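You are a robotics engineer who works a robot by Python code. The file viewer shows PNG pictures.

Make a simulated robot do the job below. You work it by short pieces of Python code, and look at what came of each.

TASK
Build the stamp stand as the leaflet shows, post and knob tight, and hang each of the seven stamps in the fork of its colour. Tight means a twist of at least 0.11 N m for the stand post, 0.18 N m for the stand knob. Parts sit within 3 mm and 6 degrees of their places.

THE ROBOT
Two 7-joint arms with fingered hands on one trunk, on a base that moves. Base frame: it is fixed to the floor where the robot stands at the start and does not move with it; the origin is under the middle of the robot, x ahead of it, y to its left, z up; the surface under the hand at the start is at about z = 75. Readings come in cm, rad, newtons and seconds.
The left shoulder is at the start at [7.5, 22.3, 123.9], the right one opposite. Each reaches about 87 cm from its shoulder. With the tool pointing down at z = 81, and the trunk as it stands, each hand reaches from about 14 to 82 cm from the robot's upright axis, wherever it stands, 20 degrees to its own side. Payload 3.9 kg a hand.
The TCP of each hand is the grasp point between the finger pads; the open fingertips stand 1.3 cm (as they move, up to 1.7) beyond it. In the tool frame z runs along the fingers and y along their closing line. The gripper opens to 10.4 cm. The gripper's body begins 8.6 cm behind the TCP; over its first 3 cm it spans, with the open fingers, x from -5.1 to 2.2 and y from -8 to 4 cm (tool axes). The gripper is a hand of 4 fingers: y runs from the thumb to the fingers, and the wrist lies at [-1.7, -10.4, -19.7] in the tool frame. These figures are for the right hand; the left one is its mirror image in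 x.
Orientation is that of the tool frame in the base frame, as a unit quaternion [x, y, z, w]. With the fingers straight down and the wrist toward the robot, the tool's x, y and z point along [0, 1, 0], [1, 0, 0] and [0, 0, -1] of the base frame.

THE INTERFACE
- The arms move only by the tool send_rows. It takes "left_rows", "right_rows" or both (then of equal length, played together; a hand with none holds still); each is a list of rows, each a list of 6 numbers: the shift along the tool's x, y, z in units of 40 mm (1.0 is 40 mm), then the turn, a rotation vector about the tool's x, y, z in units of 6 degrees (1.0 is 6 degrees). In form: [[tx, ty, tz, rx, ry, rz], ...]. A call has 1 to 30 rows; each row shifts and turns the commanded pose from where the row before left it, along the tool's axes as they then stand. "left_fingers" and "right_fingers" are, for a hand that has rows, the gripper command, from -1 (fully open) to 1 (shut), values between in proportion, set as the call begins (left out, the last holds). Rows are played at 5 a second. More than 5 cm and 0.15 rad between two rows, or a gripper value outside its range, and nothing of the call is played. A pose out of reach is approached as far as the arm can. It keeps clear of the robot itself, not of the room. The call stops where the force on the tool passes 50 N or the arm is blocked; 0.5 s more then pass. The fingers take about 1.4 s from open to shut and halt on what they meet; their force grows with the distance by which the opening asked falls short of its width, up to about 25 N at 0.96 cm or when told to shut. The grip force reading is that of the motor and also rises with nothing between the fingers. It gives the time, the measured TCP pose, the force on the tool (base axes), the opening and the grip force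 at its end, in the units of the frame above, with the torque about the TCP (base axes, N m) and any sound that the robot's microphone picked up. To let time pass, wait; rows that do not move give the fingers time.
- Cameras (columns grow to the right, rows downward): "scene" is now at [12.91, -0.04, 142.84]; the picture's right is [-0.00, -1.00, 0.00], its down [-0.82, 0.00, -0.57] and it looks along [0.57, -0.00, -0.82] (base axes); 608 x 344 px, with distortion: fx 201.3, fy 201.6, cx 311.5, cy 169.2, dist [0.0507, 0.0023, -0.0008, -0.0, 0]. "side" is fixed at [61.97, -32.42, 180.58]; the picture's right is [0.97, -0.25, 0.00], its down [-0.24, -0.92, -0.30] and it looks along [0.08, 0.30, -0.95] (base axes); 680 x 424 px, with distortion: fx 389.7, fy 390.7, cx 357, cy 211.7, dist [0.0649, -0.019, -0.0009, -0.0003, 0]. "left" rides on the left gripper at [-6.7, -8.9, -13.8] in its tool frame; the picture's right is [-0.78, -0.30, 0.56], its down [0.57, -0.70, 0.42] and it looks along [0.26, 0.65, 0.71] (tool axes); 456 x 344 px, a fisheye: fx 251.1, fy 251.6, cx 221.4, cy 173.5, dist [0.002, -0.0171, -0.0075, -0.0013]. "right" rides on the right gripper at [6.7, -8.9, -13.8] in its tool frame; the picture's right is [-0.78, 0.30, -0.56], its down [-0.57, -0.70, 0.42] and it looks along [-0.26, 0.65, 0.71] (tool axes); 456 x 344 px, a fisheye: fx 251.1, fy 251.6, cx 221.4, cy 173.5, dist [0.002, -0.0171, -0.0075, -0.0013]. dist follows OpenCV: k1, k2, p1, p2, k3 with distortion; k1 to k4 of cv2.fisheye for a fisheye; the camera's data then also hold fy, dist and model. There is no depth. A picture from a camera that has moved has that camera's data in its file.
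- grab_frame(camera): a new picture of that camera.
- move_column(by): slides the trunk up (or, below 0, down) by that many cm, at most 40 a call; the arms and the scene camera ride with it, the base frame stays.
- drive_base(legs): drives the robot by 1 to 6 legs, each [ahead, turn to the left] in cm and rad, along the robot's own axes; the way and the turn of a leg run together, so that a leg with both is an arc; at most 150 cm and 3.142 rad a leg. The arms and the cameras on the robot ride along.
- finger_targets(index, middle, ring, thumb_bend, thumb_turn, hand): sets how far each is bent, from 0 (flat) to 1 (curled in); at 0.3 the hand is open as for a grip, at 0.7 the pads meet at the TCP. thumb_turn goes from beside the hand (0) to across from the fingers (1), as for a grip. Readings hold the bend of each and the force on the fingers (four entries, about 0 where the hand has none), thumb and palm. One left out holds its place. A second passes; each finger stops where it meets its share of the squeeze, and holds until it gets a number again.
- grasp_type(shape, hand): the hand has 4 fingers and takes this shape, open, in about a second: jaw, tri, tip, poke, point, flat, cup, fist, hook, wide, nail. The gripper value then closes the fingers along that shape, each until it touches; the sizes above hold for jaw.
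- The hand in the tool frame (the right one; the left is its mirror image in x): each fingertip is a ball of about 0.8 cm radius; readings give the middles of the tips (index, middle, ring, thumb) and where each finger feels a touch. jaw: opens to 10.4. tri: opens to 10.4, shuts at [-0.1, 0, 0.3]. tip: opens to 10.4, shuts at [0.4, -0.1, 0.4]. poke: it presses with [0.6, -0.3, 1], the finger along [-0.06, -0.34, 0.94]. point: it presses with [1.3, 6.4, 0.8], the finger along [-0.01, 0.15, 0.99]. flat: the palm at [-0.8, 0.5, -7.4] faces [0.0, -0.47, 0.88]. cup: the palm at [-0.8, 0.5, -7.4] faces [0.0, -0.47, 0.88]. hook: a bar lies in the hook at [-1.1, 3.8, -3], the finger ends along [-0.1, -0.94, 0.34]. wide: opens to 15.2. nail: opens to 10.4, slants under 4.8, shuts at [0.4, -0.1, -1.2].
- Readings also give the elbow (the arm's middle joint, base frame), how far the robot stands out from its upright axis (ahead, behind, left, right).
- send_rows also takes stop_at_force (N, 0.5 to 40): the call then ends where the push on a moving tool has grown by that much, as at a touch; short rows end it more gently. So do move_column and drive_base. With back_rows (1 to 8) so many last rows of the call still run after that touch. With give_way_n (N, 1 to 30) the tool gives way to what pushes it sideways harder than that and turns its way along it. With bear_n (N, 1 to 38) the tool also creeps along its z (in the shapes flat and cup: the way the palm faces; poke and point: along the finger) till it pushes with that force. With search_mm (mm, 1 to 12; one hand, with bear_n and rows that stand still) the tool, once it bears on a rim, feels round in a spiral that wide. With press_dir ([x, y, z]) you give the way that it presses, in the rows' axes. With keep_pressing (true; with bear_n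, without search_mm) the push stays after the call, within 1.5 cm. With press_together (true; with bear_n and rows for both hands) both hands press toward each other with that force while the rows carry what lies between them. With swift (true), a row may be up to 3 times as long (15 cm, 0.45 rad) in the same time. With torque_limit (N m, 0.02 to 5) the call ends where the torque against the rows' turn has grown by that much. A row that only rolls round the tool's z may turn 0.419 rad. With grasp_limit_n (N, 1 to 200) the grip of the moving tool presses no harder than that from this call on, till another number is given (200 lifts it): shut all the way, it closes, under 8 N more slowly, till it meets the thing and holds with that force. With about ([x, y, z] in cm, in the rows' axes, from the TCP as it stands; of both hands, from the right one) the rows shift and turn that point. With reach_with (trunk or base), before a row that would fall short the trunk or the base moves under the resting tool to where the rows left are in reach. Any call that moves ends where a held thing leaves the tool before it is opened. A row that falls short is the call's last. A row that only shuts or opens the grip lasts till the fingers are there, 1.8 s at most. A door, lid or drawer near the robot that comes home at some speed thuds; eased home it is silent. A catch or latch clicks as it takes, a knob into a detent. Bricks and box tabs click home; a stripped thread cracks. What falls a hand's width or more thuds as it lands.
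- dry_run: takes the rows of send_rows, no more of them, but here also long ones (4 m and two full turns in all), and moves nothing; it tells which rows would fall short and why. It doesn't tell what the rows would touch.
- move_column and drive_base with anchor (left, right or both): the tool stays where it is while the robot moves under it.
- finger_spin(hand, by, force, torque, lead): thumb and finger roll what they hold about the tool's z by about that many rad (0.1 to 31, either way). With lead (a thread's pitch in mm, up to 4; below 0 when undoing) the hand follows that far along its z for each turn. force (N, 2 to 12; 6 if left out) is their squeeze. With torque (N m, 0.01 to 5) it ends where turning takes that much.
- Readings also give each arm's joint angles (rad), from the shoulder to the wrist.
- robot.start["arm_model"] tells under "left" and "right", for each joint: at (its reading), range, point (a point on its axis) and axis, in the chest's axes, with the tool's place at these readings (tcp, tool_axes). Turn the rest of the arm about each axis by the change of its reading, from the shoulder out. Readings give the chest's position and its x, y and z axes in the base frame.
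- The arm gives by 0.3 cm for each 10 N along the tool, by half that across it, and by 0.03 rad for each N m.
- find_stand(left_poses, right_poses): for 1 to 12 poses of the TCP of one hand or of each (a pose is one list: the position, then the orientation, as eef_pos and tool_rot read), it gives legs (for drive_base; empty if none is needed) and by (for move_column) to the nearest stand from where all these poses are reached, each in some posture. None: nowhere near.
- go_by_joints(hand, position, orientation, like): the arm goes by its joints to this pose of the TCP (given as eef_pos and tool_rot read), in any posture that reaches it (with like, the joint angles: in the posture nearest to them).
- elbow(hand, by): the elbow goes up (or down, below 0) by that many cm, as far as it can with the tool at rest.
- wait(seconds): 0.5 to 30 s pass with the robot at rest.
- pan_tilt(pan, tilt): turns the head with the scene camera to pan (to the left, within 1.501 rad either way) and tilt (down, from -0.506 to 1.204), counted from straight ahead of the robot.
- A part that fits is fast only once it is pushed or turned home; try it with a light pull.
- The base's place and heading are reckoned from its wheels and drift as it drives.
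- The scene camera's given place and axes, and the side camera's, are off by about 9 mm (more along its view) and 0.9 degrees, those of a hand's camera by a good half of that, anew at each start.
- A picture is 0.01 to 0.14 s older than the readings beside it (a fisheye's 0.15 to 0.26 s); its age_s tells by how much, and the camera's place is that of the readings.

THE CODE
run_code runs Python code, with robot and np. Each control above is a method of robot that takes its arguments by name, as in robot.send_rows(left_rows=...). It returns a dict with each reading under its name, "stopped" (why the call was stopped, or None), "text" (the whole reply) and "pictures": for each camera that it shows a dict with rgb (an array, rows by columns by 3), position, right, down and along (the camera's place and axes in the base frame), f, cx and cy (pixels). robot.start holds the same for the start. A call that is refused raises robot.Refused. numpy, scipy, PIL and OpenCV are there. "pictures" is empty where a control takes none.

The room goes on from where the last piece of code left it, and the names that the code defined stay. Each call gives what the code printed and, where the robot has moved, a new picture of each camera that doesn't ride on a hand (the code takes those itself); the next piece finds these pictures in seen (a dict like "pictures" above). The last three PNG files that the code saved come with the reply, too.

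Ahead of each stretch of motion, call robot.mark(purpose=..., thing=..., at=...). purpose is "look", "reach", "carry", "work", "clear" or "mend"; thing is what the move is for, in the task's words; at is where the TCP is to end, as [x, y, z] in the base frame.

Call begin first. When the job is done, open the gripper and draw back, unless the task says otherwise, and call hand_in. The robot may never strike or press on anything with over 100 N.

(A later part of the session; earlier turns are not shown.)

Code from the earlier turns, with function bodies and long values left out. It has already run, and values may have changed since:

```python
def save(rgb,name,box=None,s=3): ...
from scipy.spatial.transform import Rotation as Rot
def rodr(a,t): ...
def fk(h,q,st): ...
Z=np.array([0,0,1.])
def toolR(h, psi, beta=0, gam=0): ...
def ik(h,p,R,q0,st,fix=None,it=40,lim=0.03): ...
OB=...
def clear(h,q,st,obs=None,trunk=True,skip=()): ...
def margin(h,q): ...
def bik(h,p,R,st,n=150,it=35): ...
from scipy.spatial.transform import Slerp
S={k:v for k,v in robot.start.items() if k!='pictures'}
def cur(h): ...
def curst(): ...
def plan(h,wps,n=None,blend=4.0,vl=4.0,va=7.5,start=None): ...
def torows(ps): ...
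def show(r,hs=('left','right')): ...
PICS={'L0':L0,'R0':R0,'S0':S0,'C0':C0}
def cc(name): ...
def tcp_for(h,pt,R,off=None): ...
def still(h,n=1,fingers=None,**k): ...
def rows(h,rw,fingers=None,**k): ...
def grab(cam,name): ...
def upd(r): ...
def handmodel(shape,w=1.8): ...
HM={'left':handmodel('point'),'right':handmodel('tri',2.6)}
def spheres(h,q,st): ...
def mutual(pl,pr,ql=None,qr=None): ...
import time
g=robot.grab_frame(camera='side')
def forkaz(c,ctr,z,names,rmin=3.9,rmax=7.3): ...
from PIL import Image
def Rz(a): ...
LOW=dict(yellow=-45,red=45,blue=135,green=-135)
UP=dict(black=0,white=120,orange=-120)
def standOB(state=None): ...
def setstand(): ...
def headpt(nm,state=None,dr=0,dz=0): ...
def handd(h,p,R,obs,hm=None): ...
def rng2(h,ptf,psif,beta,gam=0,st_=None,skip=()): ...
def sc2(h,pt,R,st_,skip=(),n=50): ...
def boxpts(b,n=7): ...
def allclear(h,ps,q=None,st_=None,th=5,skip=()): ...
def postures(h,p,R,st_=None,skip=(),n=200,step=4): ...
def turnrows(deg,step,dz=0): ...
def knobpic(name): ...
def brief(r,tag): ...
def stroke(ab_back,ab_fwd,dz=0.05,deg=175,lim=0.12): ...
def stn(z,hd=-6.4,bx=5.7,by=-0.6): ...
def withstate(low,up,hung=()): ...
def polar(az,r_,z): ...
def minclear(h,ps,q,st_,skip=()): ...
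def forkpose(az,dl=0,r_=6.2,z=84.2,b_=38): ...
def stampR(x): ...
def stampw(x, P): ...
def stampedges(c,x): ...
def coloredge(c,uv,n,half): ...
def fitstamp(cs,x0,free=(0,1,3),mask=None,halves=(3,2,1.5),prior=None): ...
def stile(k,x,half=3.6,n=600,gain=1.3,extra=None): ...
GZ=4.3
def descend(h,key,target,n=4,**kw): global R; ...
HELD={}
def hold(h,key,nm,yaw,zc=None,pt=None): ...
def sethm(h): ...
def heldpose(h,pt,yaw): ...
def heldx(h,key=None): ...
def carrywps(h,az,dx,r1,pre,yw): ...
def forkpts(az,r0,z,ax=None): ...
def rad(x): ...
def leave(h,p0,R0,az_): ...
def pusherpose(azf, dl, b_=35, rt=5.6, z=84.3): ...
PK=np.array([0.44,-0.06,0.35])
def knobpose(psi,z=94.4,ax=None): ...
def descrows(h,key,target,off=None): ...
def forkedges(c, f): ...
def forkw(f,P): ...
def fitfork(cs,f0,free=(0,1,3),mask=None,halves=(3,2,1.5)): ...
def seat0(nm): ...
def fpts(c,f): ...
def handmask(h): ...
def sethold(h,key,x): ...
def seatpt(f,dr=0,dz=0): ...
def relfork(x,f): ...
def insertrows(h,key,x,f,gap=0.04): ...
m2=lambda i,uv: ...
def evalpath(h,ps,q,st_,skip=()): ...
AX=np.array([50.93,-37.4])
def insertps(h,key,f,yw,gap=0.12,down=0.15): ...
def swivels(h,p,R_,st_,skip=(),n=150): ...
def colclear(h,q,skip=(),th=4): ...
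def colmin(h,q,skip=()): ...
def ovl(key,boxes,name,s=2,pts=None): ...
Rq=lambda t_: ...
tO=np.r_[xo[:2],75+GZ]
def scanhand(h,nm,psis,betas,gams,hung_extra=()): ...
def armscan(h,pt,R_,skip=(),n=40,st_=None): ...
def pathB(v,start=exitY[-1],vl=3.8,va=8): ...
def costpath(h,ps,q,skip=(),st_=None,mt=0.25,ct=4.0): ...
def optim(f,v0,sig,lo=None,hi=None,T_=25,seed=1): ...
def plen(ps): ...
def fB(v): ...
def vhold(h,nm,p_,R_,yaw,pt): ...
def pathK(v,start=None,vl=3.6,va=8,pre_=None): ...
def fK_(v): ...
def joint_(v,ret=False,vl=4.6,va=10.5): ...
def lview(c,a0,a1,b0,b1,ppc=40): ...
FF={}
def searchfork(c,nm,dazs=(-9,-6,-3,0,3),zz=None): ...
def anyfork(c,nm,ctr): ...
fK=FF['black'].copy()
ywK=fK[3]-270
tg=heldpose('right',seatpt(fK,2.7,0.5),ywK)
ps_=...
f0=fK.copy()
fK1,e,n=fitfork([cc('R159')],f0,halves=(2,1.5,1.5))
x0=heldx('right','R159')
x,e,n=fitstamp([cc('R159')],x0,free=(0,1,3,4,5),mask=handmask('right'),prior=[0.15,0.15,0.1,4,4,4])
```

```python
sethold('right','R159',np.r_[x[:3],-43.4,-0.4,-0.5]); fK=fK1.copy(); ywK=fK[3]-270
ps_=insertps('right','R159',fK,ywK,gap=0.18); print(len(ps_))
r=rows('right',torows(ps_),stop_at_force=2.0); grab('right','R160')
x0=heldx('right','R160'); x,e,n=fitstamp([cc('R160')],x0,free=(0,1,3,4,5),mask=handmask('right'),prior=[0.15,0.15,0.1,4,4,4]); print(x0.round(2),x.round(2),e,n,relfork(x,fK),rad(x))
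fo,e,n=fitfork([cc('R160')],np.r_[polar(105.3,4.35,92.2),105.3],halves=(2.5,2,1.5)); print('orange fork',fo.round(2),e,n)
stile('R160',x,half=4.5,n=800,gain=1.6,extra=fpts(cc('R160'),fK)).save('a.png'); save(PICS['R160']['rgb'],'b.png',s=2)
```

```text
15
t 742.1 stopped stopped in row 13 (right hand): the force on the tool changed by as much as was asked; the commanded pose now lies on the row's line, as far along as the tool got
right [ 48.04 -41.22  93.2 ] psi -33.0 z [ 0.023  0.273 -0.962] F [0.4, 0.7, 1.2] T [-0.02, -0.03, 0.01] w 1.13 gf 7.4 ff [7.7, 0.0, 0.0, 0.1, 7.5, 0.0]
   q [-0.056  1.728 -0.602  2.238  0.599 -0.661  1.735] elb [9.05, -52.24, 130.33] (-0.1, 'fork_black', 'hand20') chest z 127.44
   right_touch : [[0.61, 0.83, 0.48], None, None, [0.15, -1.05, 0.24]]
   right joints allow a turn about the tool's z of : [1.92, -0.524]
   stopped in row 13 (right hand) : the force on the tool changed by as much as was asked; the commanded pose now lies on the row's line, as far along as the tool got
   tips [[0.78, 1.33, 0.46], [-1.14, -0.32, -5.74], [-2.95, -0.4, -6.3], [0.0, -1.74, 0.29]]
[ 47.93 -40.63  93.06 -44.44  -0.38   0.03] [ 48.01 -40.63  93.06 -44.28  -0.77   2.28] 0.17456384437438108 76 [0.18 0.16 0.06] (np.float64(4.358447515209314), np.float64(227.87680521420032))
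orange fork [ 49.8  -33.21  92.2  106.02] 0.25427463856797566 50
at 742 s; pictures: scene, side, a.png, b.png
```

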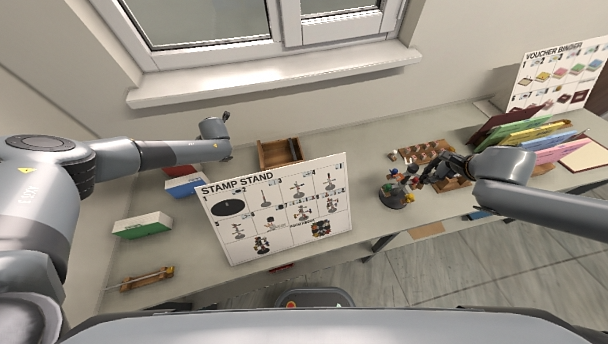

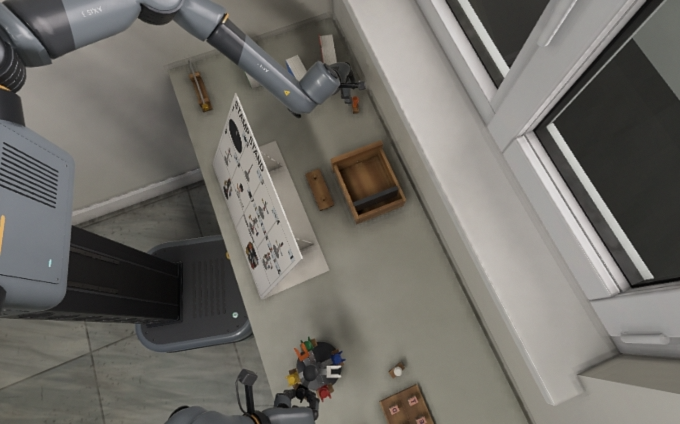

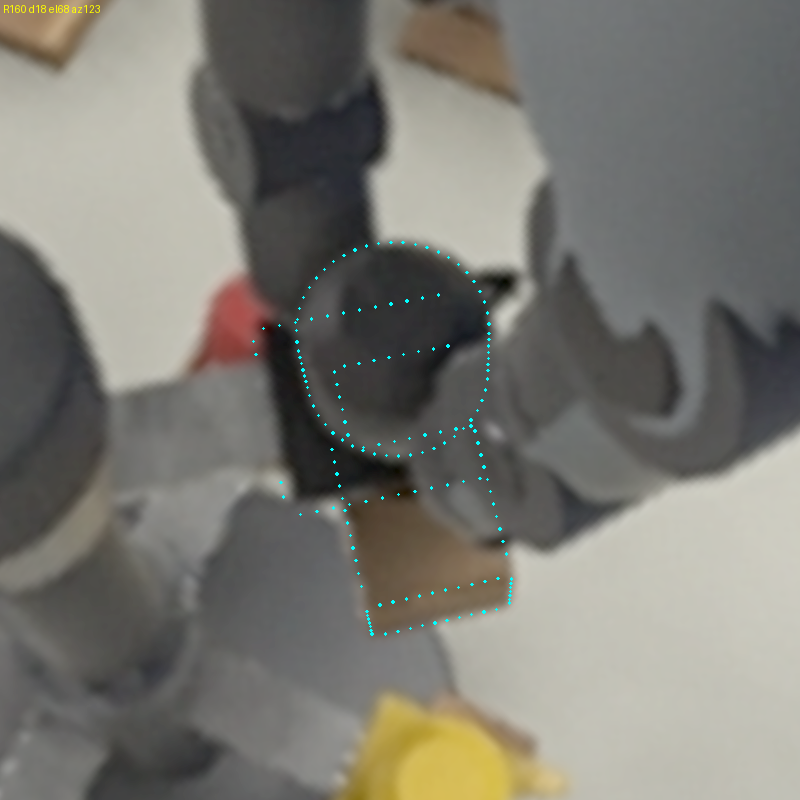

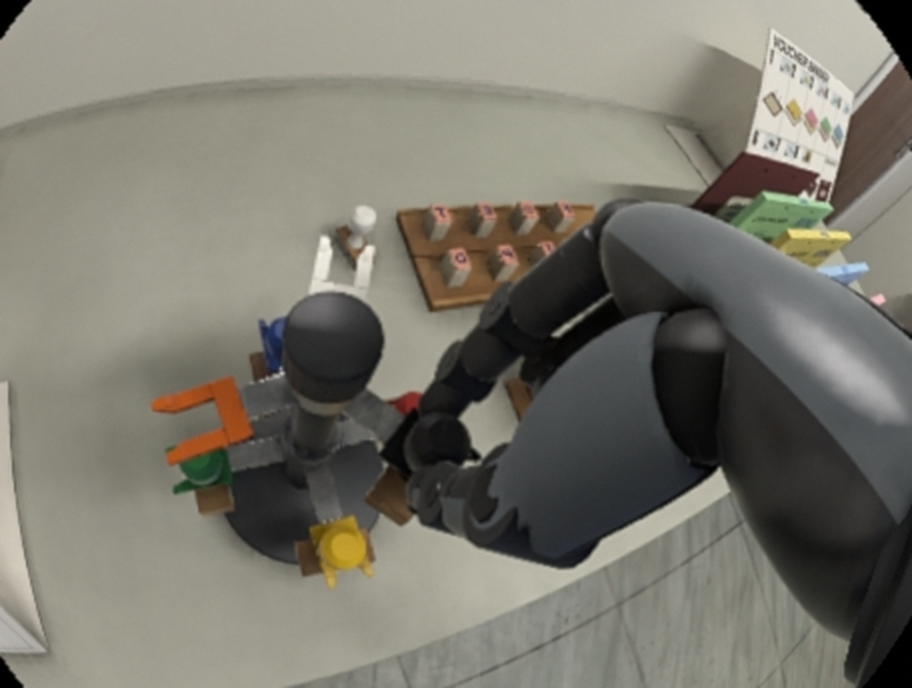

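```python
robot.mark(purpose='clear',thing='black stamp',at=[float(v) for v in cur('right')[0].round(1)])
still('right',2,fingers=0.34); grab('right','R161')
xr_,e,n=fitstamp([cc('R161')],np.r_[x[:2],93.08,x[3],0,0],free=(0,1,3),mask=handmask('right')); print(xr_.round(2),e,n,rad(xr_))
xy_,e,n=fitstamp([cc('R161')],np.r_[polar(187.8,5.35,85.2),97.8,0,0],free=(0,1,3)); print('yellow',xy_.round(2),e,n,rad(xy_))
ims=[stile('R161',xr_,gain=1.6),stile('R161',xy_)]; o=Image.new('RGB',(1200,600)); [o.paste(im,(600*i,0)) for i,im in enumerate(ims)]; o.save('a.png')
HELD.pop('right',None); HM['right']=handmodel('tip',1.8); withstate(232.8,225.3,['red','blue','green','yellow','black'])
```

```text
t 743.6 stopped None
right [ 48.06 -41.22  93.17] psi -32.9 z [ 0.024  0.275 -0.961] F [-0.2, 0.5, -0.2] T [0.0, -0.01, -0.01] w 3.45 gf 0.1 ff [0.1, 0.0, 0.1, 0.0, 0.1, 0.0]
   q [-0.056  1.726 -0.602  2.238  0.599 -0.661  1.733] elb [9.05, -52.24, 130.33] (-0.2, 'fork_black', 'hand20') chest z 127.44
   left_mean force : [0.02, -0.03, 0.06]
   right_mean force : [0.18, -0.04, 0.42]
   right joints allow a turn about the tool's z of : [1.92, -0.524]
   tips [[0.85, 2.38, 0.36], [-1.01, -0.4, -4.55], [-3.0, -0.75, -5.38], [-0.03, -2.63, 0.34]]
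[ 47.98 -40.6   93.08 -44.97   0.     0.  ] 0.29162457637037903 77 (np.float64(4.355066519748573), np.float64(227.31029047572565))
yellow [ 45.64 -38.1   85.2   95.01   0.     0.  ] 0.23091748166898313 131 (np.float64(5.3349816722908265), np.float64(187.54066911566605))
at 744 s; pictures: scene, side, a.png
```

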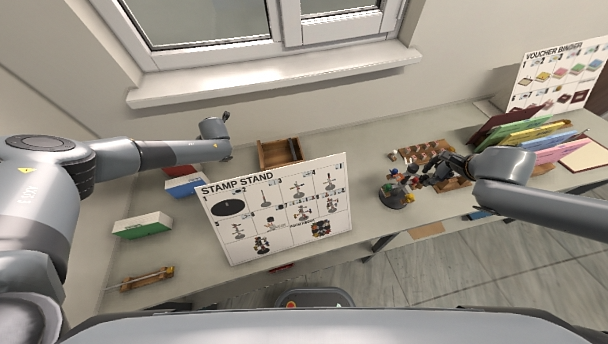

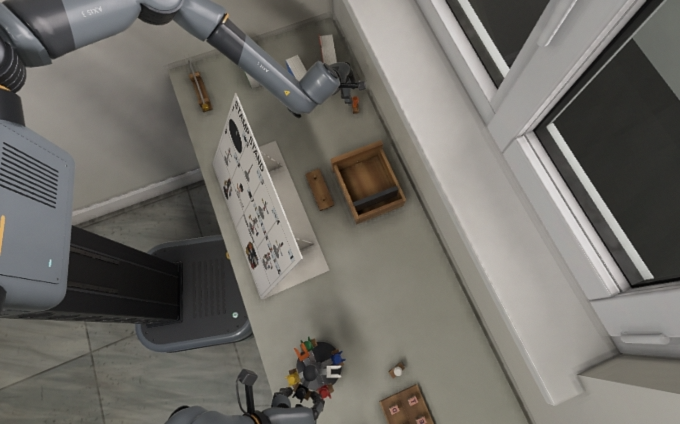

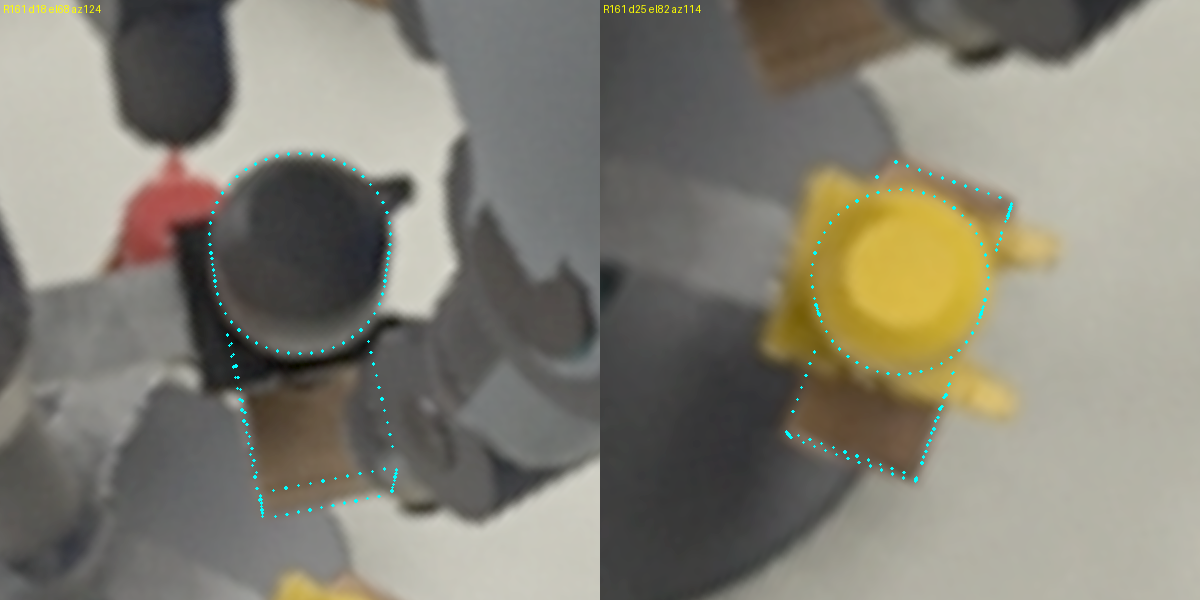

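```python
print(PK); stN=curst()
withstate(232.8,225.3,['red','blue','green','yellow','black','orange'])
PKL=np.array(PK)*[-1,1,1]
def knobL(psi,be=0,ga=0,z=94.45,ax=None):
    R_=toolR('left',psi,be,ga); return (tcp_for('left',np.r_[AX if ax is None else ax,z],R_,PKL),R_)
def sph(h,q,hm):
    o=HM[h]; HM[h]=hm; a=spheres(h,q,stN); HM[h]=o; return a
def mut(ql,hl,qr,hr):
    A,na=sph('left',ql,hl); B,nb=sph('right',qr,hr); D=np.linalg.norm(A[:,None,:3]-B[None,:,:3],axis=2)-A[:,None,3]-B[None,:,3]; k=np.unravel_index(D.argmin(),D.shape); return round(float(D.min()),1),na[k[0]],nb[k[1]]
hTri=handmodel('tri',2.2); hTip=handmodel('tip',1.8); hPt=handmodel('point')
qG=np.array([0.82,-0.02,-1.4,1.36,0.08,-1.25,2.1]); QL={}
for psi in (-40,-30,-20,-10,0,10):
    P_=knobL(psi); HM['left']=hTri; qq,e=ik('left',*P_,qG,stN,it=80); QL[psi]=qq
    print(psi,round(e,2),qq.round(2),fk('left',qq,stN)[2][3].round(0),margin('left',qq),clear('left',qq,stN,skip=('top','post')+tuple(k for k in OB if k.split('_')[0] in('fork','arm','head','block'))),handd('left',*P_,{k:OB[k] for k in('head_black','head_orange')},hTri))
HM['left']=hTip
qr0=np.array(S['right_joint angles'],float); out=[]
# option 1: pinch the black fork
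for dl in (-15,0,15):
    for be in (30,40,50,60):
        R_=toolR('right',225.3-270+dl,be,0); P_=(tcp_for('right',polar(225.3,4.9,92.05),R_),R_); qq,e=ik('right',*P_,qr0,stN,it=80)
        if e>0.1: continue
        for psi,ql in QL.items(): out.append((mut(ql,hTri,qq,hTip),'pinch',psi,dl,be,margin('right',qq),round(qq[5],2)))
for o_ in sorted(out,key=lambda o:-o[0][0])[:10]: print(o_)
```

```text
[ 0.44 -0.06  0.35]
-40 0.0 [ 1.26 -0.13 -1.42  1.16  0.61 -1.08  1.16] [ 40.   5. 118.] (0.27, 2) (10.7, 'trunk', 'upper') (1.7, 'head_orange', 18)
-30 0.0 [ 1.24 -0.19 -1.4   1.11  0.54 -1.2   1.3 ] [ 38.   4. 117.] (0.21, 2) (9.9, 'trunk', 'upper') (1.8, 'head_orange', 18)
-20 0.02 [ 1.23 -0.26 -1.38  1.04  0.49 -1.3   1.43] [ 37.   3. 117.] (0.14, 2) (9.0, 'trunk', 'upper') (2.1, 'head_orange', 18)
-10 0.0 [ 1.23 -0.35 -1.35  0.93  0.46 -1.39  1.55] [ 35.   1. 117.] (0.05, 2) (8.1, 'trunk', 'upper') (2.4, 'head_orange', 18)
0 1.41 [ 1.42 -0.37 -1.51  0.85  0.74 -1.4   1.78] [ 35.  -1. 120.] (0.03, 2) (8.4, 'trunk', 'upper') (2.3, 'head_black', 18)
10 7.08 [ 1.6  -0.37 -1.68  0.74  1.06 -1.39  1.96] [ 36.  -2. 124.] (0.03, 2) (8.6, 'trunk', 'upper') (2.0, 'head_black', 18)
((8.2, 'fore', 'hand0'), 'pinch', 10, 15, 60, (0.59, 4), np.float64(0.25))
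((6.0, 'fore', 'hand0'), 'pinch', 10, 0, 60, (0.53, 1), np.float64(0.07))
((5.4, 'fore', 'hand0'), 'pinch', 10, 15, 50, (0.52, 4), np.float64(0.04))
((5.2, 'hand0', 'hand0'), 'pinch', 0, 15, 60, (0.59, 4), np.float64(0.25))
((4.3, 'hand0', 'hand0'), 'pinch', -40, 0, 60, (0.53, 1), np.float64(0.07))
((4.3, 'hand14', 'hand17'), 'pinch', -30, 15, 60, (0.59, 4), np.float64(0.25))
((3.9, 'fore', 'hand0'), 'pinch', 10, -15, 60, (0.03, 7), np.float64(-0.23))
((3.9, 'hand0', 'hand0'), 'pinch', -20, 15, 60, (0.59, 4), np.float64(0.25))
((3.8, 'hand0', 'hand0'), 'pinch', -10, 0, 60, (0.53, 1), np.float64(0.07))
((3.7, 'hand14', 'hand17'), 'pinch', -40, 15, 60, (0.59, 4), np.float64(0.25))
at 744 s; pictures: none, as the robot has not moved
```

```python
def fingerR(hd,pd,roll):
    z_=np.array([np.cos(np.radians(hd))*np.cos(np.radians(pd)),np.sin(np.radians(hd))*np.cos(np.radians(pd)),-np.sin(np.radians(pd))])
    x_=np.array([-np.sin(np.radians(hd)),np.cos(np.radians(hd)),0]); y_=np.cross(z_,x_)
    return np.stack([x_,y_,z_],1)@rodr(np.array([0,0,1.]),np.radians(roll))
azW=345.3; tW=Rz(azW)[:,1]; ballW=polar(azW,4.9,92.05)-tW*1.85
stand={k:b for k,b in OB.items() if k not in('fork_white','table')}
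out=[]; t0=time.time()
for kind,hm,off in (('point',hPt,np.array([1.3,6.4,0.0])),('tipidx',handmodel('tip',0.1),np.array([0.8,0.75,0.4])),('tipthumb',handmodel('tip',0.1),np.array([0.0,-0.85,0.33]))):
    for hd in (40,60,80,100,120,140):
        for pd in (15,30,45,60):
            for roll in (-90,-60,-30,0,30,60,90):
                R_=fingerR(hd,pd,roll); p_=ballW-R_@off; d1=handd('right',p_,R_,stand,hm)
                if d1[0]<1.2: continue
                HM['right']=hm; Q=bik('right',p_,R_,stN,8); Q=Q[Q[:,5]<-0.35] if len(Q) else Q
                best_=None
                for qq in Q:
                    mg=margin('right',qq)[0]
                    if mg<0.25: continue
                    m_=mut(QL[-30],hTri,qq,hm); c_=clear('right',qq,stN,obs=stand); sc=min(m_[0],5)+min(c_[0],3)
                    if best_ is None or sc>best_[0]: best_=(round(sc,1),kind,hd,pd,roll,m_,c_,mg,qq.round(2),fk('right',qq,stN)[2][3].round(0))
                if best_: out.append(best_)
HM['right']=hTip; print(time.time()-t0)
for kind in ('point','tipidx','tipthumb'):
    for o_ in sorted([o for o in out if o[1]==kind],key=lambda o:-o[0])[:9]: print(*o_)
```

```text
17.869221448898315
5.6 point 120 30 90 (2.6, 'hand14', 'hand17') (3.0, 'arm_white', 'hand17') 0.28 [ 0.56  0.9  -0.33  0.69  2.11 -1.73 -0.66] [ 24. -46. 114.]
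4.9 point 100 45 60 (2.2, 'hand14', 'hand17') (2.7, 'arm_white', 'hand17') 0.44 [ 0.39  1.04 -0.43  0.92  2.42 -1.44 -1.11] [ 19. -48. 114.]
4.9 point 120 45 90 (2.1, 'hand14', 'hand17') (2.8, 'arm_white', 'hand17') 0.38 [ 0.57  1.24 -0.81  1.09  2.48 -1.32 -0.78] [ 20. -50. 120.]
4.8 point 100 15 90 (2.9, 'hand14', 'hand17') (1.9, 'block_black', 'hand11') 0.39 [ 0.16  0.68  0.24  1.06  1.97 -1.61 -0.28] [ 16. -43. 106.]
4.6 point 120 60 60 (1.9, 'hand14', 'hand17') (2.7, 'arm_white', 'hand17') 0.3 [ 0.63  0.89 -0.33  0.75  1.94 -1.71 -1.29] [ 26. -45. 115.]
4.5 point 140 60 90 (1.8, 'hand14', 'hand17') (2.7, 'arm_white', 'hand17') 0.27 [ 0.47  0.84 -0.08  1.07  1.61 -1.74 -0.89] [ 23. -45. 112.]
4.3 point 100 30 90 (2.4, 'hand14', 'hand17') (1.9, 'head_black', 'hand19') 0.46 [ 0.07  0.64  0.32  1.35  1.73 -1.54 -0.25] [ 13. -42. 105.]
4.2 point 100 60 60 (1.7, 'hand14', 'hand17') (2.5, 'arm_white', 'hand17') 0.37 [ 0.2   0.63  0.33  1.33  1.52 -1.64 -0.88] [ 17. -42. 106.]
4.2 point 120 60 90 (1.6, 'hand14', 'hand17') (2.6, 'arm_white', 'hand17') 0.8 [ 0.22  1.23 -0.34  1.45  2.06 -1.17 -0.62] [ 14. -51. 118.]
6.1 tipidx 100 15 90 (3.1, 'hand14', 'hand17') (3.1, 'cradle', 'hand5') 0.29 [ 0.41  0.54  0.44  0.86  1.63 -1.72 -0.28] [ 23. -40. 107.]
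5.7 tipidx 100 30 90 (2.7, 'hand14', 'hand17') (3.1, 'arm_white', 'hand17') 0.41 [ 0.37  1.1  -0.48  1.11  2.45 -1.18 -0.46] [ 18. -49. 115.]
5.2 tipidx 100 45 90 (2.3, 'hand14', 'hand17') (2.9, 'arm_white', 'hand17') 0.62 [ 0.26  1.22 -0.44  1.41  2.24 -0.95 -0.37] [ 15. -51. 118.]
5.1 tipidx 120 45 90 (2.3, 'hand14', 'hand17') (2.8, 'arm_white', 'hand17') 0.57 [ 0.61  1.09 -0.68  1.02  2.29 -1.35 -0.66] [ 23. -48. 118.]
4.9 tipidx 80 30 60 (2.1, 'hand14', 'hand17') (2.8, 'block_black', 'hand19') 0.63 [ 0.13  0.58  0.33  1.22  1.92 -1.38 -0.69] [ 15. -41. 104.]
4.9 tipidx 80 30 90 (2.6, 'hand14', 'hand17') (2.3, 'head_black', 'hand18') 0.5 [ 0.15  0.2   0.65  1.57  1.2  -1.51 -0.05] [ 16. -32. 100.]
4.7 tipidx 100 60 90 (2.0, 'hand14', 'hand19') (2.7, 'arm_white', 'hand17') 0.84 [ 0.05  0.92 -0.02  1.68  1.52 -1.1  -0.11] [ 12. -47. 110.]
4.5 tipidx 80 45 60 (1.8, 'hand14', 'hand17') (2.7, 'arm_white', 'hand17') 0.56 [ 0.07  1.05 -0.16  1.41  2.31 -0.95 -0.78] [ 12. -49. 113.]
4.5 tipidx 100 45 60 (1.8, 'hand14', 'hand17') (2.7, 'arm_white', 'hand17') 0.38 [ 0.37  0.67  0.2   1.04  1.76 -1.63 -0.85] [ 21. -43. 108.]
5.7 tipthumb 100 15 90 (2.8, 'hand14', 'hand19') (2.9, 'arm_white', 'hand19') 0.26 [ 0.55  0.93 -0.57  0.7   2.6  -1.44 -0.49] [ 24. -46. 114.]
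5.5 tipthumb 120 30 90 (2.5, 'hand14', 'hand19') (3.0, 'arm_white', 'hand19') 0.28 [ 0.9   0.77 -0.71  0.31  2.3  -1.71 -0.75] [ 32. -41. 117.]
5.1 tipthumb 100 30 90 (2.3, 'hand14', 'hand19') (2.8, 'arm_white', 'hand19') 0.3 [ 1.22  1.11 -2.16  0.84 -2.57 -1.24 -0.99] [ 30. -46. 126.]
5.0 tipthumb 80 15 90 (2.5, 'hand14', 'hand19') (2.5, 'arm_white', 'hand19') 0.69 [ 0.11  0.44  0.44  1.34  1.69 -1.32 -0.04] [ 15. -38. 102.]
4.8 tipthumb 120 45 90 (2.0, 'hand14', 'hand19') (2.8, 'arm_white', 'hand19') 0.36 [ 0.45  0.69  0.07  1.09  1.58 -1.65 -0.48] [ 23. -43. 109.]
4.4 tipthumb 80 30 60 (1.9, 'hand14', 'hand17') (2.5, 'arm_white', 'hand19') 0.72 [ 0.13  0.66  0.23  1.24  2.03 -1.29 -0.68] [ 15. -42. 106.]
4.2 tipthumb 80 45 60 (1.8, 'hand14', 'hand17') (2.4, 'arm_white', 'hand19') 0.47 [ 0.21  0.31  0.56  1.49  1.34 -1.54 -0.57] [ 18. -34. 102.]
4.1 tipthumb 60 15 90 (2.2, 'hand14', 'hand19') (1.9, 'head_black', 'hand18') 0.31 [ 0.17 -0.09  0.87  1.68  1.14 -1.37  0.04] [ 17. -24.  99.]
4.0 tipthumb 60 15 60 (2.1, 'hand14', 'hand17') (1.9, 'fork_black', 'hand9') 0.48 [ 0.43  1.25 -1.15  1.1  -2.38 -1.08 -1.55] [ 17. -50. 118.]
at 744 s; pictures: none, as the robot has not moved
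```

```python
withstate(232.8,225.3,['red','blue','green','yellow','black'])
pr0,Rr0=cur('right'); u_=Rz(225.3)[:,0]; hCl=handmodel('tip',0.1); offI=np.array([0.8,0.75,0.4])
exK=plan('right',[(pr0+u_*0.5+Z*1.8,Rr0),(pr0+u_*2.0+Z*3.6,Rr0)],vl=2.0,blend=1.0)
for psiP,beP in ((10,50),(10,42),(20,50),(0,50)):
    RP=toolR('right',psiP,beP,0); pP=ballW-RP@offI; obsP=(pP-tW*9+Z*1.0,RP)
    for mid in ((50,-49,98,-8,14),(52,-50,97,0,20)):
        ps_=exK+plan('right',[(np.array(mid[:3],float),toolR('right',mid[3],mid[4],-3)),obsP],vl=3.3,va=7.5,start=exK[-1])[1:]
        ps2=plan('right',[(pP,RP)],start=obsP,vl=2)
        c,Q,dm,mg=costpath('right',ps_,qr0,skip=('head_black','fork_black')); qq=Q[-1]
        for P_ in ps2[1:]: qq,_=ik('right',*P_,qq,stN)
        print(psiP,beP,mid,'min q6 %.2f'%(-Q[:,5]).min(),'clr %.1f'%dm[3:].min(),'mg %.2f'%mg.min(),qq.round(2),fk('right',qq,stN)[2][3].round(0),mut(QL[-20],hTri,qq,hCl),mut(QL[-30],hTri,qq,hCl),obsP[0].round(1))
```

```text
10 50 (50, -49, 98, -8, 14) min q6 0.27 clr 4.7 mg 0.22 [ 0.23  1.09 -0.29  1.33  2.16 -1.09 -0.34] [ 15. -49. 114.] (2.5, 'hand14', 'hand17') (2.4, 'hand14', 'hand17') [ 52.3 -50.1  92.7]
10 50 (52, -50, 97, 0, 20) min q6 0.32 clr 4.7 mg 0.22 [ 0.26  1.14 -0.38  1.33  2.25 -1.05 -0.38] [ 16. -50. 116.] (2.5, 'hand14', 'hand17') (2.4, 'hand14', 'hand17') [ 52.3 -50.1  92.7]
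10 42 (50, -49, 98, -8, 14) min q6 0.27 clr 4.7 mg 0.22 [ 0.19  1.16 -0.31  1.48  2.07 -0.97 -0.29] [ 14. -50. 116.] (2.3, 'hand14', 'hand17') (2.2, 'hand14', 'hand17') [ 52.3 -50.1  92.8]
10 42 (52, -50, 97, 0, 20) min q6 0.32 clr 4.7 mg 0.22 [ 0.23  1.22 -0.41  1.47  2.17 -0.92 -0.33] [ 15. -51. 118.] (2.3, 'hand14', 'hand17') (2.2, 'hand14', 'hand17') [ 52.3 -50.1  92.8]
20 50 (50, -49, 98, -8, 14) min q6 0.26 clr 4.7 mg 0.22 [ 0.39  1.02 -0.34  1.14  2.13 -1.31 -0.47] [ 19. -48. 114.] (2.5, 'hand14', 'hand17') (2.5, 'hand14', 'hand17') [ 52.5 -50.2  92.7]
20 50 (52, -50, 97, 0, 20) min q6 0.32 clr 4.7 mg 0.22 [ 0.41  1.05 -0.42  1.13  2.2  -1.28 -0.49] [ 20. -48. 115.] (2.5, 'hand14', 'hand17') (2.5, 'hand14', 'hand17') [ 52.5 -50.2  92.7]
0 50 (50, -49, 98, -8, 14) min q6 0.26 clr 4.7 mg 0.22 [ 0.08  1.16 -0.26  1.51  2.18 -0.85 -0.22] [ 12. -50. 115.] (2.5, 'hand14', 'hand17') (2.4, 'hand14', 'hand17') [ 52.2 -50.   92.7]
0 50 (52, -50, 97, 0, 20) min q6 0.32 clr 4.7 mg 0.22 [ 0.13  1.22 -0.35  1.5   2.28 -0.81 -0.27] [ 12. -51. 117.] (2.5, 'hand14', 'hand17') (2.4, 'hand14', 'hand17') [ 52.2 -50.   92.7]
at 744 s; pictures: none, as the robot has not moved
```

```python
grab('left','L162'); xo,e,n=fitstamp([cc('L162')],np.r_[tO,80.2,0,0],free=(0,1,3),mask=handmask('left')); print(xo.round(2),e,n)
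stile('L162',xo).save('a.png'); save(PICS['L162']['rgb'],'b.png',s=2)
RP=toolR('right',10,48,0); pP=ballW-RP@offI; obsP=(pP-tW*8.5+Z*1.0,RP)
psr=exK+plan('right',[(np.array([51,-49.5,95.5]),toolR('right',2,15,-3)),obsP],vl=3.0,va=7.5,start=exK[-1])[1:]
c,Q,dm,mg=costpath('right',psr,qr0,skip=()); print(dm.round(1),Q[:,5].round(2),Q[:,4].round(2)); allclear('right',psr,None,stN,th=4)
offL=np.array([-0.42,-0.2,0.38]); pm,Rm=PICS['L162']['tool']; pg=tcp_for('left',np.r_[xo[:2],75+GZ],Rm,offL)
psl=plan('left',[(pg+[-0.1,0,2.2],Rm),(pg,Rm)],vl=1.3,blend=0.8,start=(pm,Rm)); allclear('left',psl,None,stN,th=5); print(pm.round(2),pg.round(2))
```

```text
[77.87 31.18 79.3  82.15  0.    0.  ] 0.15780559559277355 109
[1.2 2.6 3.4 3.9 4.2 4.7 5.  5.9 6.9 7.6 8.1 8.1 7.2 6.1 5.5] [-0.65 -0.6  -0.52 -0.47 -0.42 -0.35 -0.33 -0.38 -0.46 -0.58 -0.72 -0.87 -1.01 -1.16 -1.24] [0.62 0.64 0.64 0.63 0.66 0.82 1.12 1.46 1.76 1.96 2.1  2.19 2.25 2.29 2.3 ]
right rows 15 err 0.0 margin (0.22, 4) q [ 0.32  1.17 -0.36  1.08  2.3  -1.24 -0.52] elb [ 17. -50. 117.] {'head_black': (1.2, 'hand19', 0), 'fork_black': (2.7, 'hand19', 0), 'top': (2.8, 'hand17', 0), 'arm_black': (3.2, 'hand17', 0), 'post': (3.5, 'hand17', 0)}
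left rows 5 err 0.0 margin (0.47, 7) q [ 1.05  0.8  -1.77  1.05  0.87 -0.98  2.5 ] elb [ 41.  32. 119.] {'orange': (0.2, 'hand19', 4), 'wall': (2.5, 'hand17', 4), 'rbox': (3.1, 'hand13', 3), 'leaflet': (3.6, 'fore', 4), 'sill': (3.7, 'hand0', 0)}
[76.39 31.17 83.19] [77.44 31.51 79.56]
at 744 s; pictures: a.png, b.png
```

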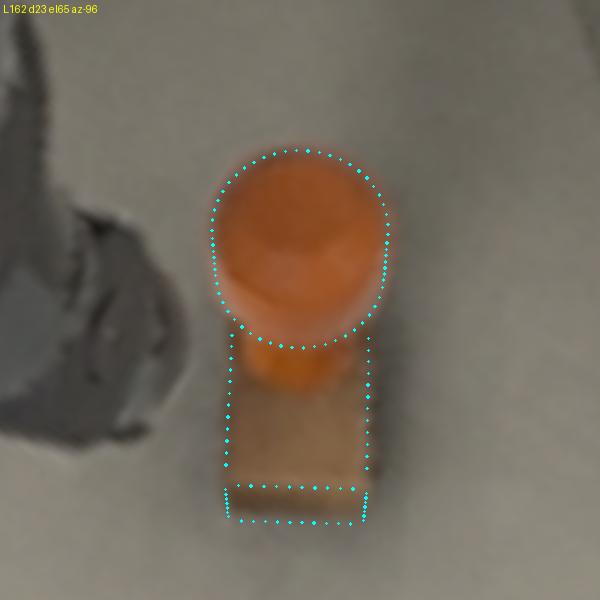

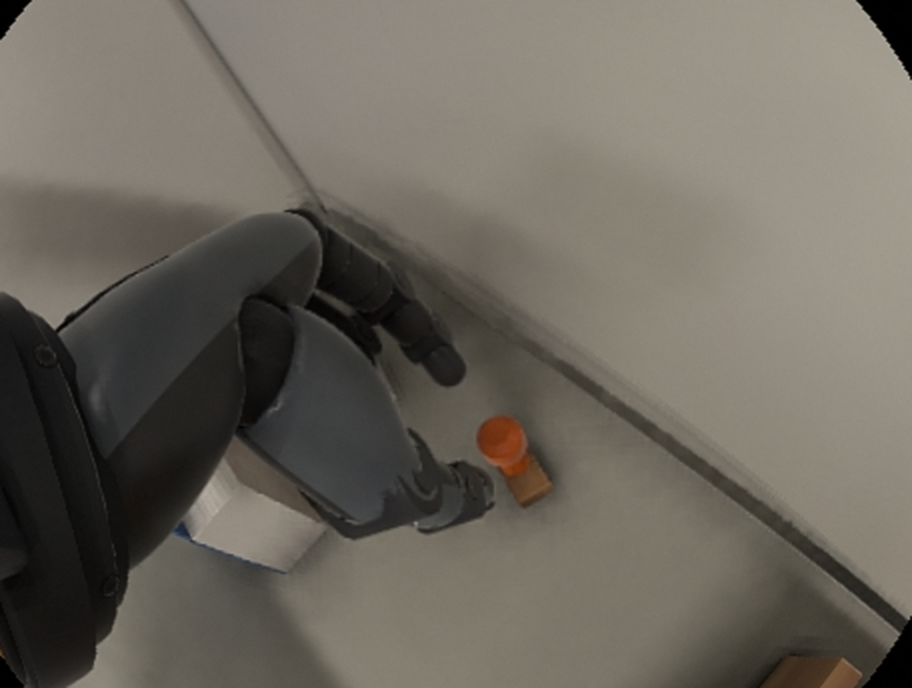

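```python
rr=torows(psr); rl=torows(psl); rl=[[0.]*6]*(len(rr)-len(rl))+rl
d=robot.dry_run(left_rows=rl,right_rows=rr); print(d['text'][:40])
if 'every row is in reach' in d['text']:
    robot.mark(purpose='reach',thing='orange stamp',at=[float(a) for a in pg.round(1)])
    r=upd(robot.send_rows(left_rows=rl,right_rows=rr)); show(r); grab('left','L163'); grab('right','R163')
    x,e,n=fitstamp([cc('L163')],xo,free=(0,1,3),mask=handmask('left')); print(x.round(2),e,n)
    pm,Rm=PICS['L163']['tool']; hit=Rm.T@(x[:3]-pm); print('head in tool',hit.round(2),S['left_fingertips']); stile('L163',x).save('a.png'); save(PICS['R163']['rgb'],'b.png',s=2)
```

```text
every row is in reach
left fingertips at
t 747.1 stopped None
left [77.54 31.31 79.61] psi 75.7 z [ 0.227 -0.09  -0.97 ] F [-0.3, -0.3, 0.2] T [0.02, -0.01, 0.01] w 3.53 gf 0.1 ff [0.0, 0.0, 0.0, 0.1, 0.0, 0.1]
   q [ 1.047  0.794 -1.756  1.042  0.862 -0.988  2.496] elb [41.38, 32.17, 118.29] (0.3, 'orange', 'hand19') chest z 127.45
right [ 52.34 -49.55  92.82] psi 9.7 z [-0.122  0.733 -0.669] F [-0.1, -0.7, 0.1] T [0.04, 0.0, 0.02] w 3.45 gf 0.1 ff [0.0, 0.0, 0.0, 0.0, 0.0, 0.0]
   q [ 0.284  1.148 -0.276  1.098  2.239 -1.26  -0.497] elb [16.11, -50.18, 116.49] (5.7, 'cradle', 'hand13') chest z 127.45
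   left joints allow a turn about the tool's z of : [1.222, -0.524]
   right joints allow a turn about the tool's z of : [2.618, -0.349]
[77.82 31.16 79.3  82.77  0.    0.  ] 0.2291693089500674 94
head in tool [-0.3  -0.02  0.39] [[-0.83, 2.4, 0.34], [1.11, -0.27, -4.52], [2.97, -0.74, -5.41], [-0.07, -2.6, 0.28]]
at 747 s; pictures: scene, side, a.png, b.png
```

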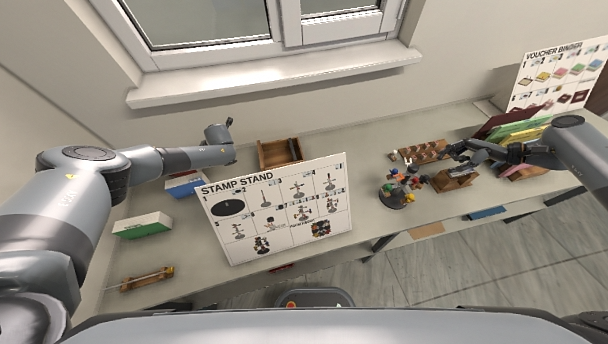

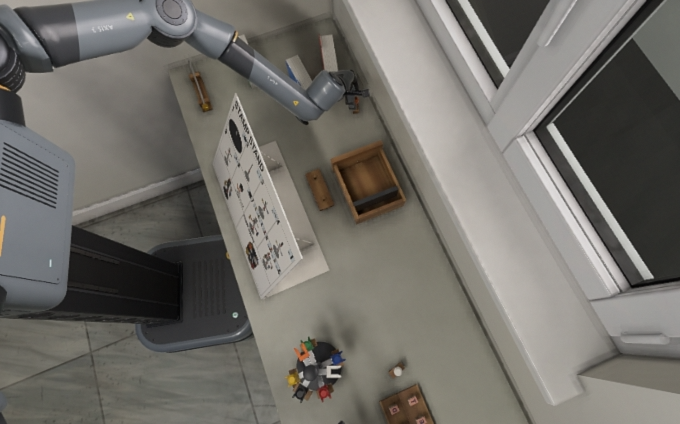

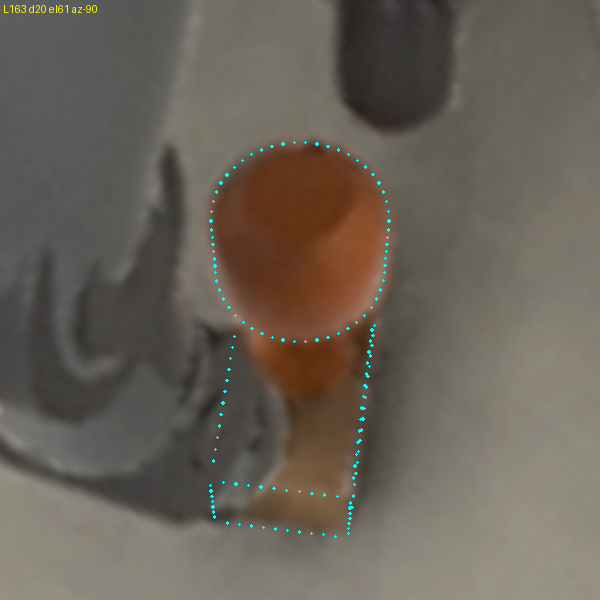

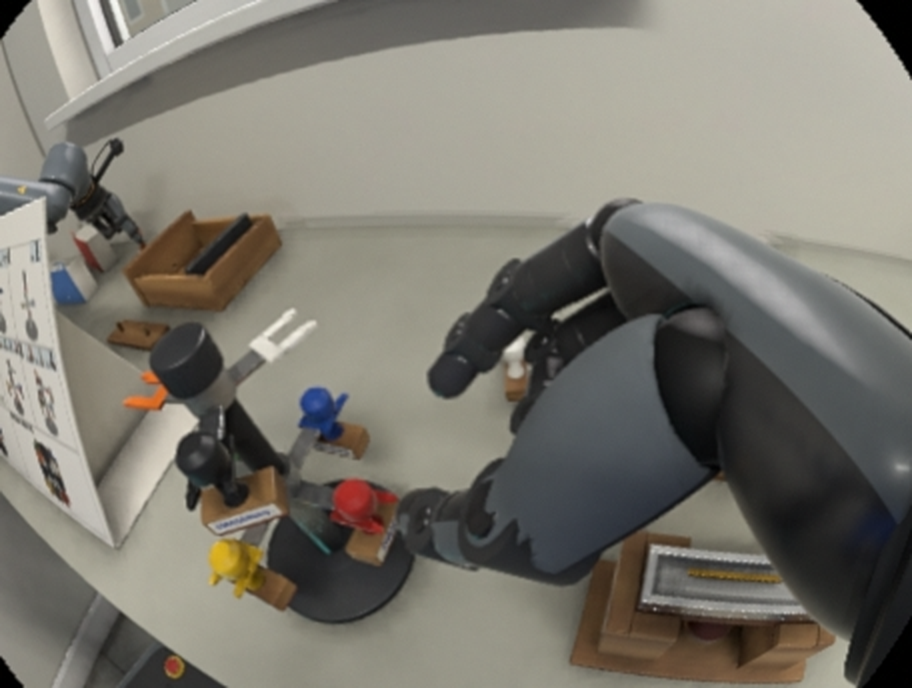

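```python
rows('left',[[0.11/4,0.13/4,0,0,0,0]]+[[0]*6]*3,fingers=1,grasp_limit_n=7)
grab('left','L164')
x,e,n=fitstamp([cc('L164')],x,free=(0,1,3),mask=handmask('left')); print(x.round(2),e,n)
hold('left','L164','orange',81.5); print('head in tool',(PICS['L164']['tool'][1].T@(x[:3]-PICS['L164']['tool'][0])).round(2))
stile('L164',x).save('a.png'); OB.pop('orange',None)
sethold('left','L164',np.r_[x[:3],81.8,0,0])
fO=np.r_[polar(105.3,4.35,92.2),105.4]; ywO=fO[3]-90
preO=heldpose('left',seatpt(fO,4.0,1.2),ywO); inO=heldpose('left',seatpt(fO,0.1,0),ywO); print(preO[0].round(1),np.degrees(np.arctan2(preO[1][1,1],preO[1][0,1])))
pl0,Rl0=cur('left'); Rq2=lambda t_: Slerp([0,1],Rot.from_matrix([Rl0,preO[1]]))(t_).as_matrix()
w=[(pl0+[-0.6,0,2.5],Rl0),(pl0+[-7,-1,8],Rl0),(np.array([68,18,96.]),Rq2(.35)),(np.array([68,-5,100.]),Rq2(.75)),(np.array([63,-24,99.]),Rq2(.95)),(preO[0]+[3.5,1.2,1.0],preO[1]),preO]
psO=plan('left',w,vl=3.6,va=7.5,blend=3); c,Q,dm,mg=costpath('left',psO,np.array(S['left_joint angles']),skip=('table',),st_=curst()); print(dm.round(1),mg.round(2)); qO=allclear('left',psO,None,curst(),th=5); qO2=allclear('left',[preO,inO],qO,curst(),th=4)
mutual(psO,[cur('right')])
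```

```text
t 748.3 stopped None
left [77.47 31.52 79.51] psi 75.7 z [ 0.227 -0.09  -0.97 ] F [0.1, 0.6, -1.2] T [-0.03, -0.02, 0.05] w 1.61 gf 7.7 ff [1.7, 0.0, 0.0, 0.0, 1.7, 0.0]
   q [ 1.045  0.801 -1.756  1.051  0.859 -0.988  2.499] elb [41.21, 32.61, 118.52] (0.3, 'orange', 'hand19') chest z 127.44
   left_mean force : [-0.37, -0.08, -0.01]
   left_touch : [[-0.72, 0.9, 0.39], None, None, [-0.24, -1.06, 0.38]]
   right_mean force : [-0.14, 0.27, 0.01]
   left joints allow a turn about the tool's z of : [1.222, -0.524]
   tips [[-0.77, 1.52, 0.39], [1.11, -0.27, -4.52], [2.97, -0.74, -5.41], [0.01, -1.69, 0.33]]
[77.87 31.28 79.3  79.98  0.    0.  ] 0.2543067610302052 100
held [-0.38 -0.08  0.37] world [77.76 31.29 79.3 ]
head in tool [-0.49 -0.07  0.4 ]
[ 48.7 -28.8  94.5] 9.220630433553216
[3.1 3.6 3.9 3.2 2.9 3.5 4.6 5.8 6.6 7.1 7.7 8.2 8.8 9.4 9.2 7.8 6.5 5.4 6.  6.6 5.7 4.4 2.8 1.4 1.5] [0.49 0.43 0.38 0.37 0.4  0.44 0.49 0.52 0.51 0.52 0.54 0.57 0.61 0.66 0.7  0.73 0.73 0.74 0.75 0.69 0.65 0.61 0.57 0.52 0.48]
left rows 25 err 0.0 margin (0.37, 7) q [ 1.47  0.08 -1.7   1.61  0.74 -1.4   2.4 ] elb [ 43.   9. 124.] {'table': (1.2, 'hand23', 0), 'fork_orange': (1.4, 'hand23', 23), 'leaflet': (2.9, 'fore', 4), 'wall': (3.1, 'hand17', 0), 'rbox': (3.3, 'hand13', 0), 'sill': (3.6, 'hand0', 1), 'head_green': (3.9, 'hand24', 24), 'bbox': (4.1, 'hand13', 1), 'arm_orange': (4.4, 'hand23', 23)}
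left rows 1 err 0.0 margin (0.34, 2) q [ 1.47 -0.06 -1.7   1.38  0.77 -1.33  2.34] elb [ 42.   6. 123.] {'fork_orange': (-0.2, 'hand20', 0), 'arm_orange': (0.6, 'hand20', 0), 'top': (2.0, 'hand20', 0), 'post': (2.3, 'hand23', 0), 'head_green': (2.3, 'hand24', 0), 'arm_black': (3.0, 'hand20', 0), 'arm_white': (3.0, 'hand20', 0)}
mutual (18.9, 25, 'wrist', 'upper')
at 748 s; pictures: scene, side, a.png
```

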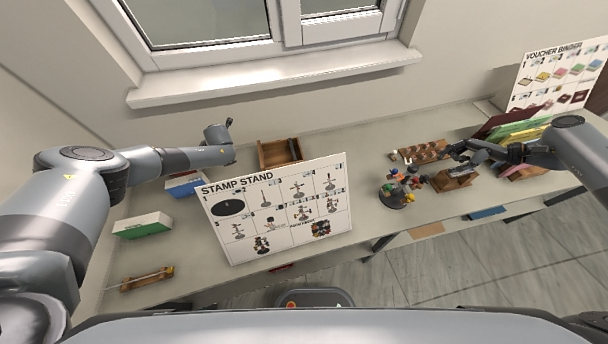

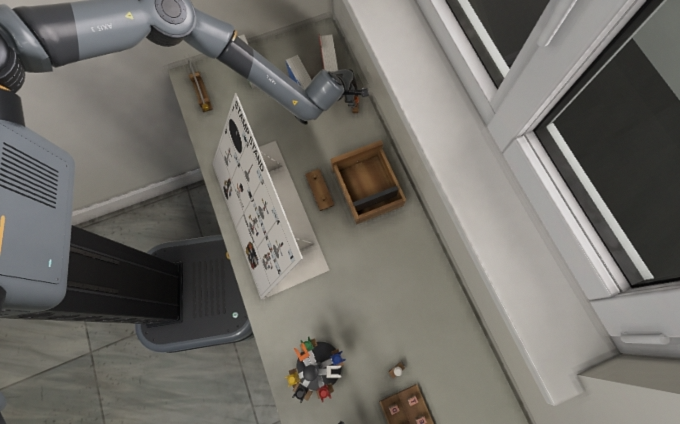

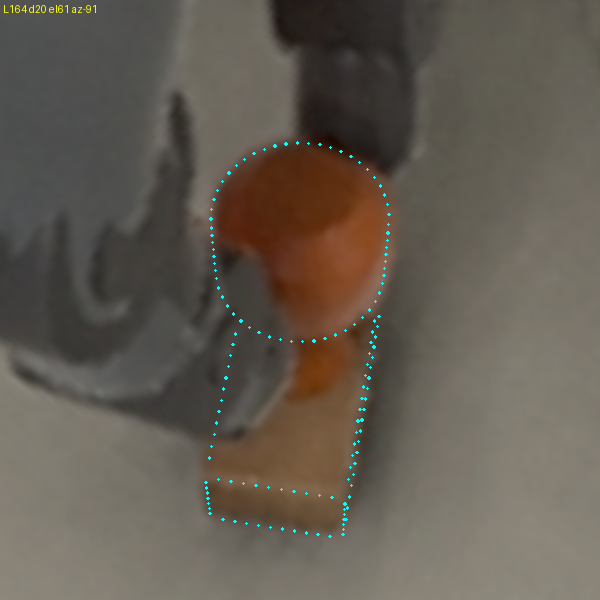

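```python
g=robot.grab_frame(camera='left'); print(g['left_finger forces'],g['left_grip_width'],g['left_touch'],g['time'])
w=[(pl0+[-0.6,0,2.5],Rl0),(pl0+[-6,-1.5,8.5],Rl0),(np.array([68,18,96.]),Rq2(.35)),(np.array([68,-5,100.]),Rq2(.75)),(np.array([62.5,-23.5,99.]),Rq2(.95)),(preO[0]+[2.8,2.2,0.8],preO[1]),preO]
psO=plan('left',w,vl=3.6,va=7.5,blend=2.5); c,Q,dm,mg=costpath('left',psO,np.array(S['left_joint angles']),skip=('table',),st_=curst()); print(dm.round(1)); qO=allclear('left',psO,None,curst(),th=5)
# can the left then hold the knob from this posture?
qq=qO.copy()
for P_ in plan('left',[inO,(inO[0]+Z*5,inO[1]),(knobL(-22)[0]+Z*4,knobL(-22)[1]),knobL(-22),knobL(-40)],start=preO)[1:]: qq,e=ik('left',*P_,qq,stN); print(qq.round(2),round(e,2),end=' ') if margin('left',qq)[0]<0.2 else None
print(qq.round(2),fk('left',qq,stN)[2][3].round(0))
```

```text
Traceback (most recent call last):
  File "code345", line 1, in <module>
    g=robot.grab_frame(camera='left'); print(g['left_finger forces'],g['left_grip_width'],g['left_touch'],g['time'])
                                             ~^^^^^^^^^^^^^^^^^^^^^^
KeyError: 'left_finger forces'
at 748 s; pictures: none, as the robot has not moved
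```

```python
print({k:v for k,v in g.items() if k.startswith('left') or k=='time'})
w=[(pl0+[-0.6,0,2.5],Rl0),(pl0+[-6,-1.5,8.5],Rl0),(np.array([68,18,96.]),Rq2(.35)),(np.array([68,-5,100.]),Rq2(.75)),(np.array([62.5,-23.5,99.]),Rq2(.95)),(preO[0]+[2.8,2.2,0.8],preO[1]),preO]
psO=plan('left',w,vl=3.6,va=7.5,blend=2.5); c,Q,dm,mg=costpath('left',psO,np.array(S['left_joint angles']),skip=('table',),st_=curst()); print(dm.round(1)); qO=allclear('left',psO,None,curst(),th=5)
qq=qO.copy()
for P_ in plan('left',[inO,(inO[0]+Z*5,inO[1]),(knobL(-22)[0]+Z*4,knobL(-22)[1]),knobL(-22),knobL(-40)],start=preO)[1:]:
    qq,e=ik('left',*P_,qq,stN); print(qq.round(2),round(e,2))
print(qq.round(2),fk('left',qq,stN)[2][3].round(0))
```

```text
{}
[3.  3.3 3.8 4.1 3.6 4.  4.9 6.  6.6 7.2 7.7 8.3 8.8 9.4 9.1 7.7 6.2 5.1 5.5 6.  4.8 3.6 3.4 2.  1.5]
left rows 25 err 0.0 margin (0.39, 7) q [ 1.47  0.08 -1.7   1.61  0.74 -1.4   2.4 ] elb [ 43.   9. 124.] {'table': (1.2, 'hand23', 0), 'fork_orange': (1.5, 'hand23', 24), 'wall': (3.0, 'hand17', 0), 'sill': (3.3, 'hand0', 1), 'rbox': (3.4, 'hand13', 0), 'leaflet': (3.5, 'hand8', 22), 'head_green': (3.9, 'hand24', 24), 'arm_orange': (4.4, 'hand24', 24), 'bbox': (4.5, 'hand13', 1)}
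[ 1.47  0.02 -1.7   1.51  0.76 -1.37  2.38] 0.0
[ 1.5  -0.02 -1.67  1.45  0.79 -1.37  2.34] 0.0
[ 1.54 -0.02 -1.63  1.44  0.82 -1.38  2.28] 0.0
[ 1.57 -0.02 -1.62  1.43  0.85 -1.35  2.18] 0.0
[ 1.59 -0.05 -1.63  1.38  0.87 -1.3   2.05] 0.0
[ 1.62 -0.07 -1.64  1.32  0.9  -1.24  1.91] 0.0
[ 1.64 -0.1  -1.65  1.26  0.93 -1.19  1.77] 0.0
[ 1.63 -0.14 -1.67  1.2   0.94 -1.14  1.69] 0.0
[ 1.61 -0.15 -1.7   1.17  0.93 -1.08  1.63] 0.0
[ 1.59 -0.13 -1.72  1.18  0.91 -1.    1.57] 0.0
[ 1.59 -0.1  -1.73  1.21  0.91 -0.92  1.47] 0.0
[ 1.59 -0.08 -1.73  1.22  0.92 -0.88  1.41] 0.0
[ 1.59 -0.08 -1.73  1.22  0.92 -0.88  1.41] [ 41.   4. 126.]
at 748 s; pictures: none, as the robot has not moved
```

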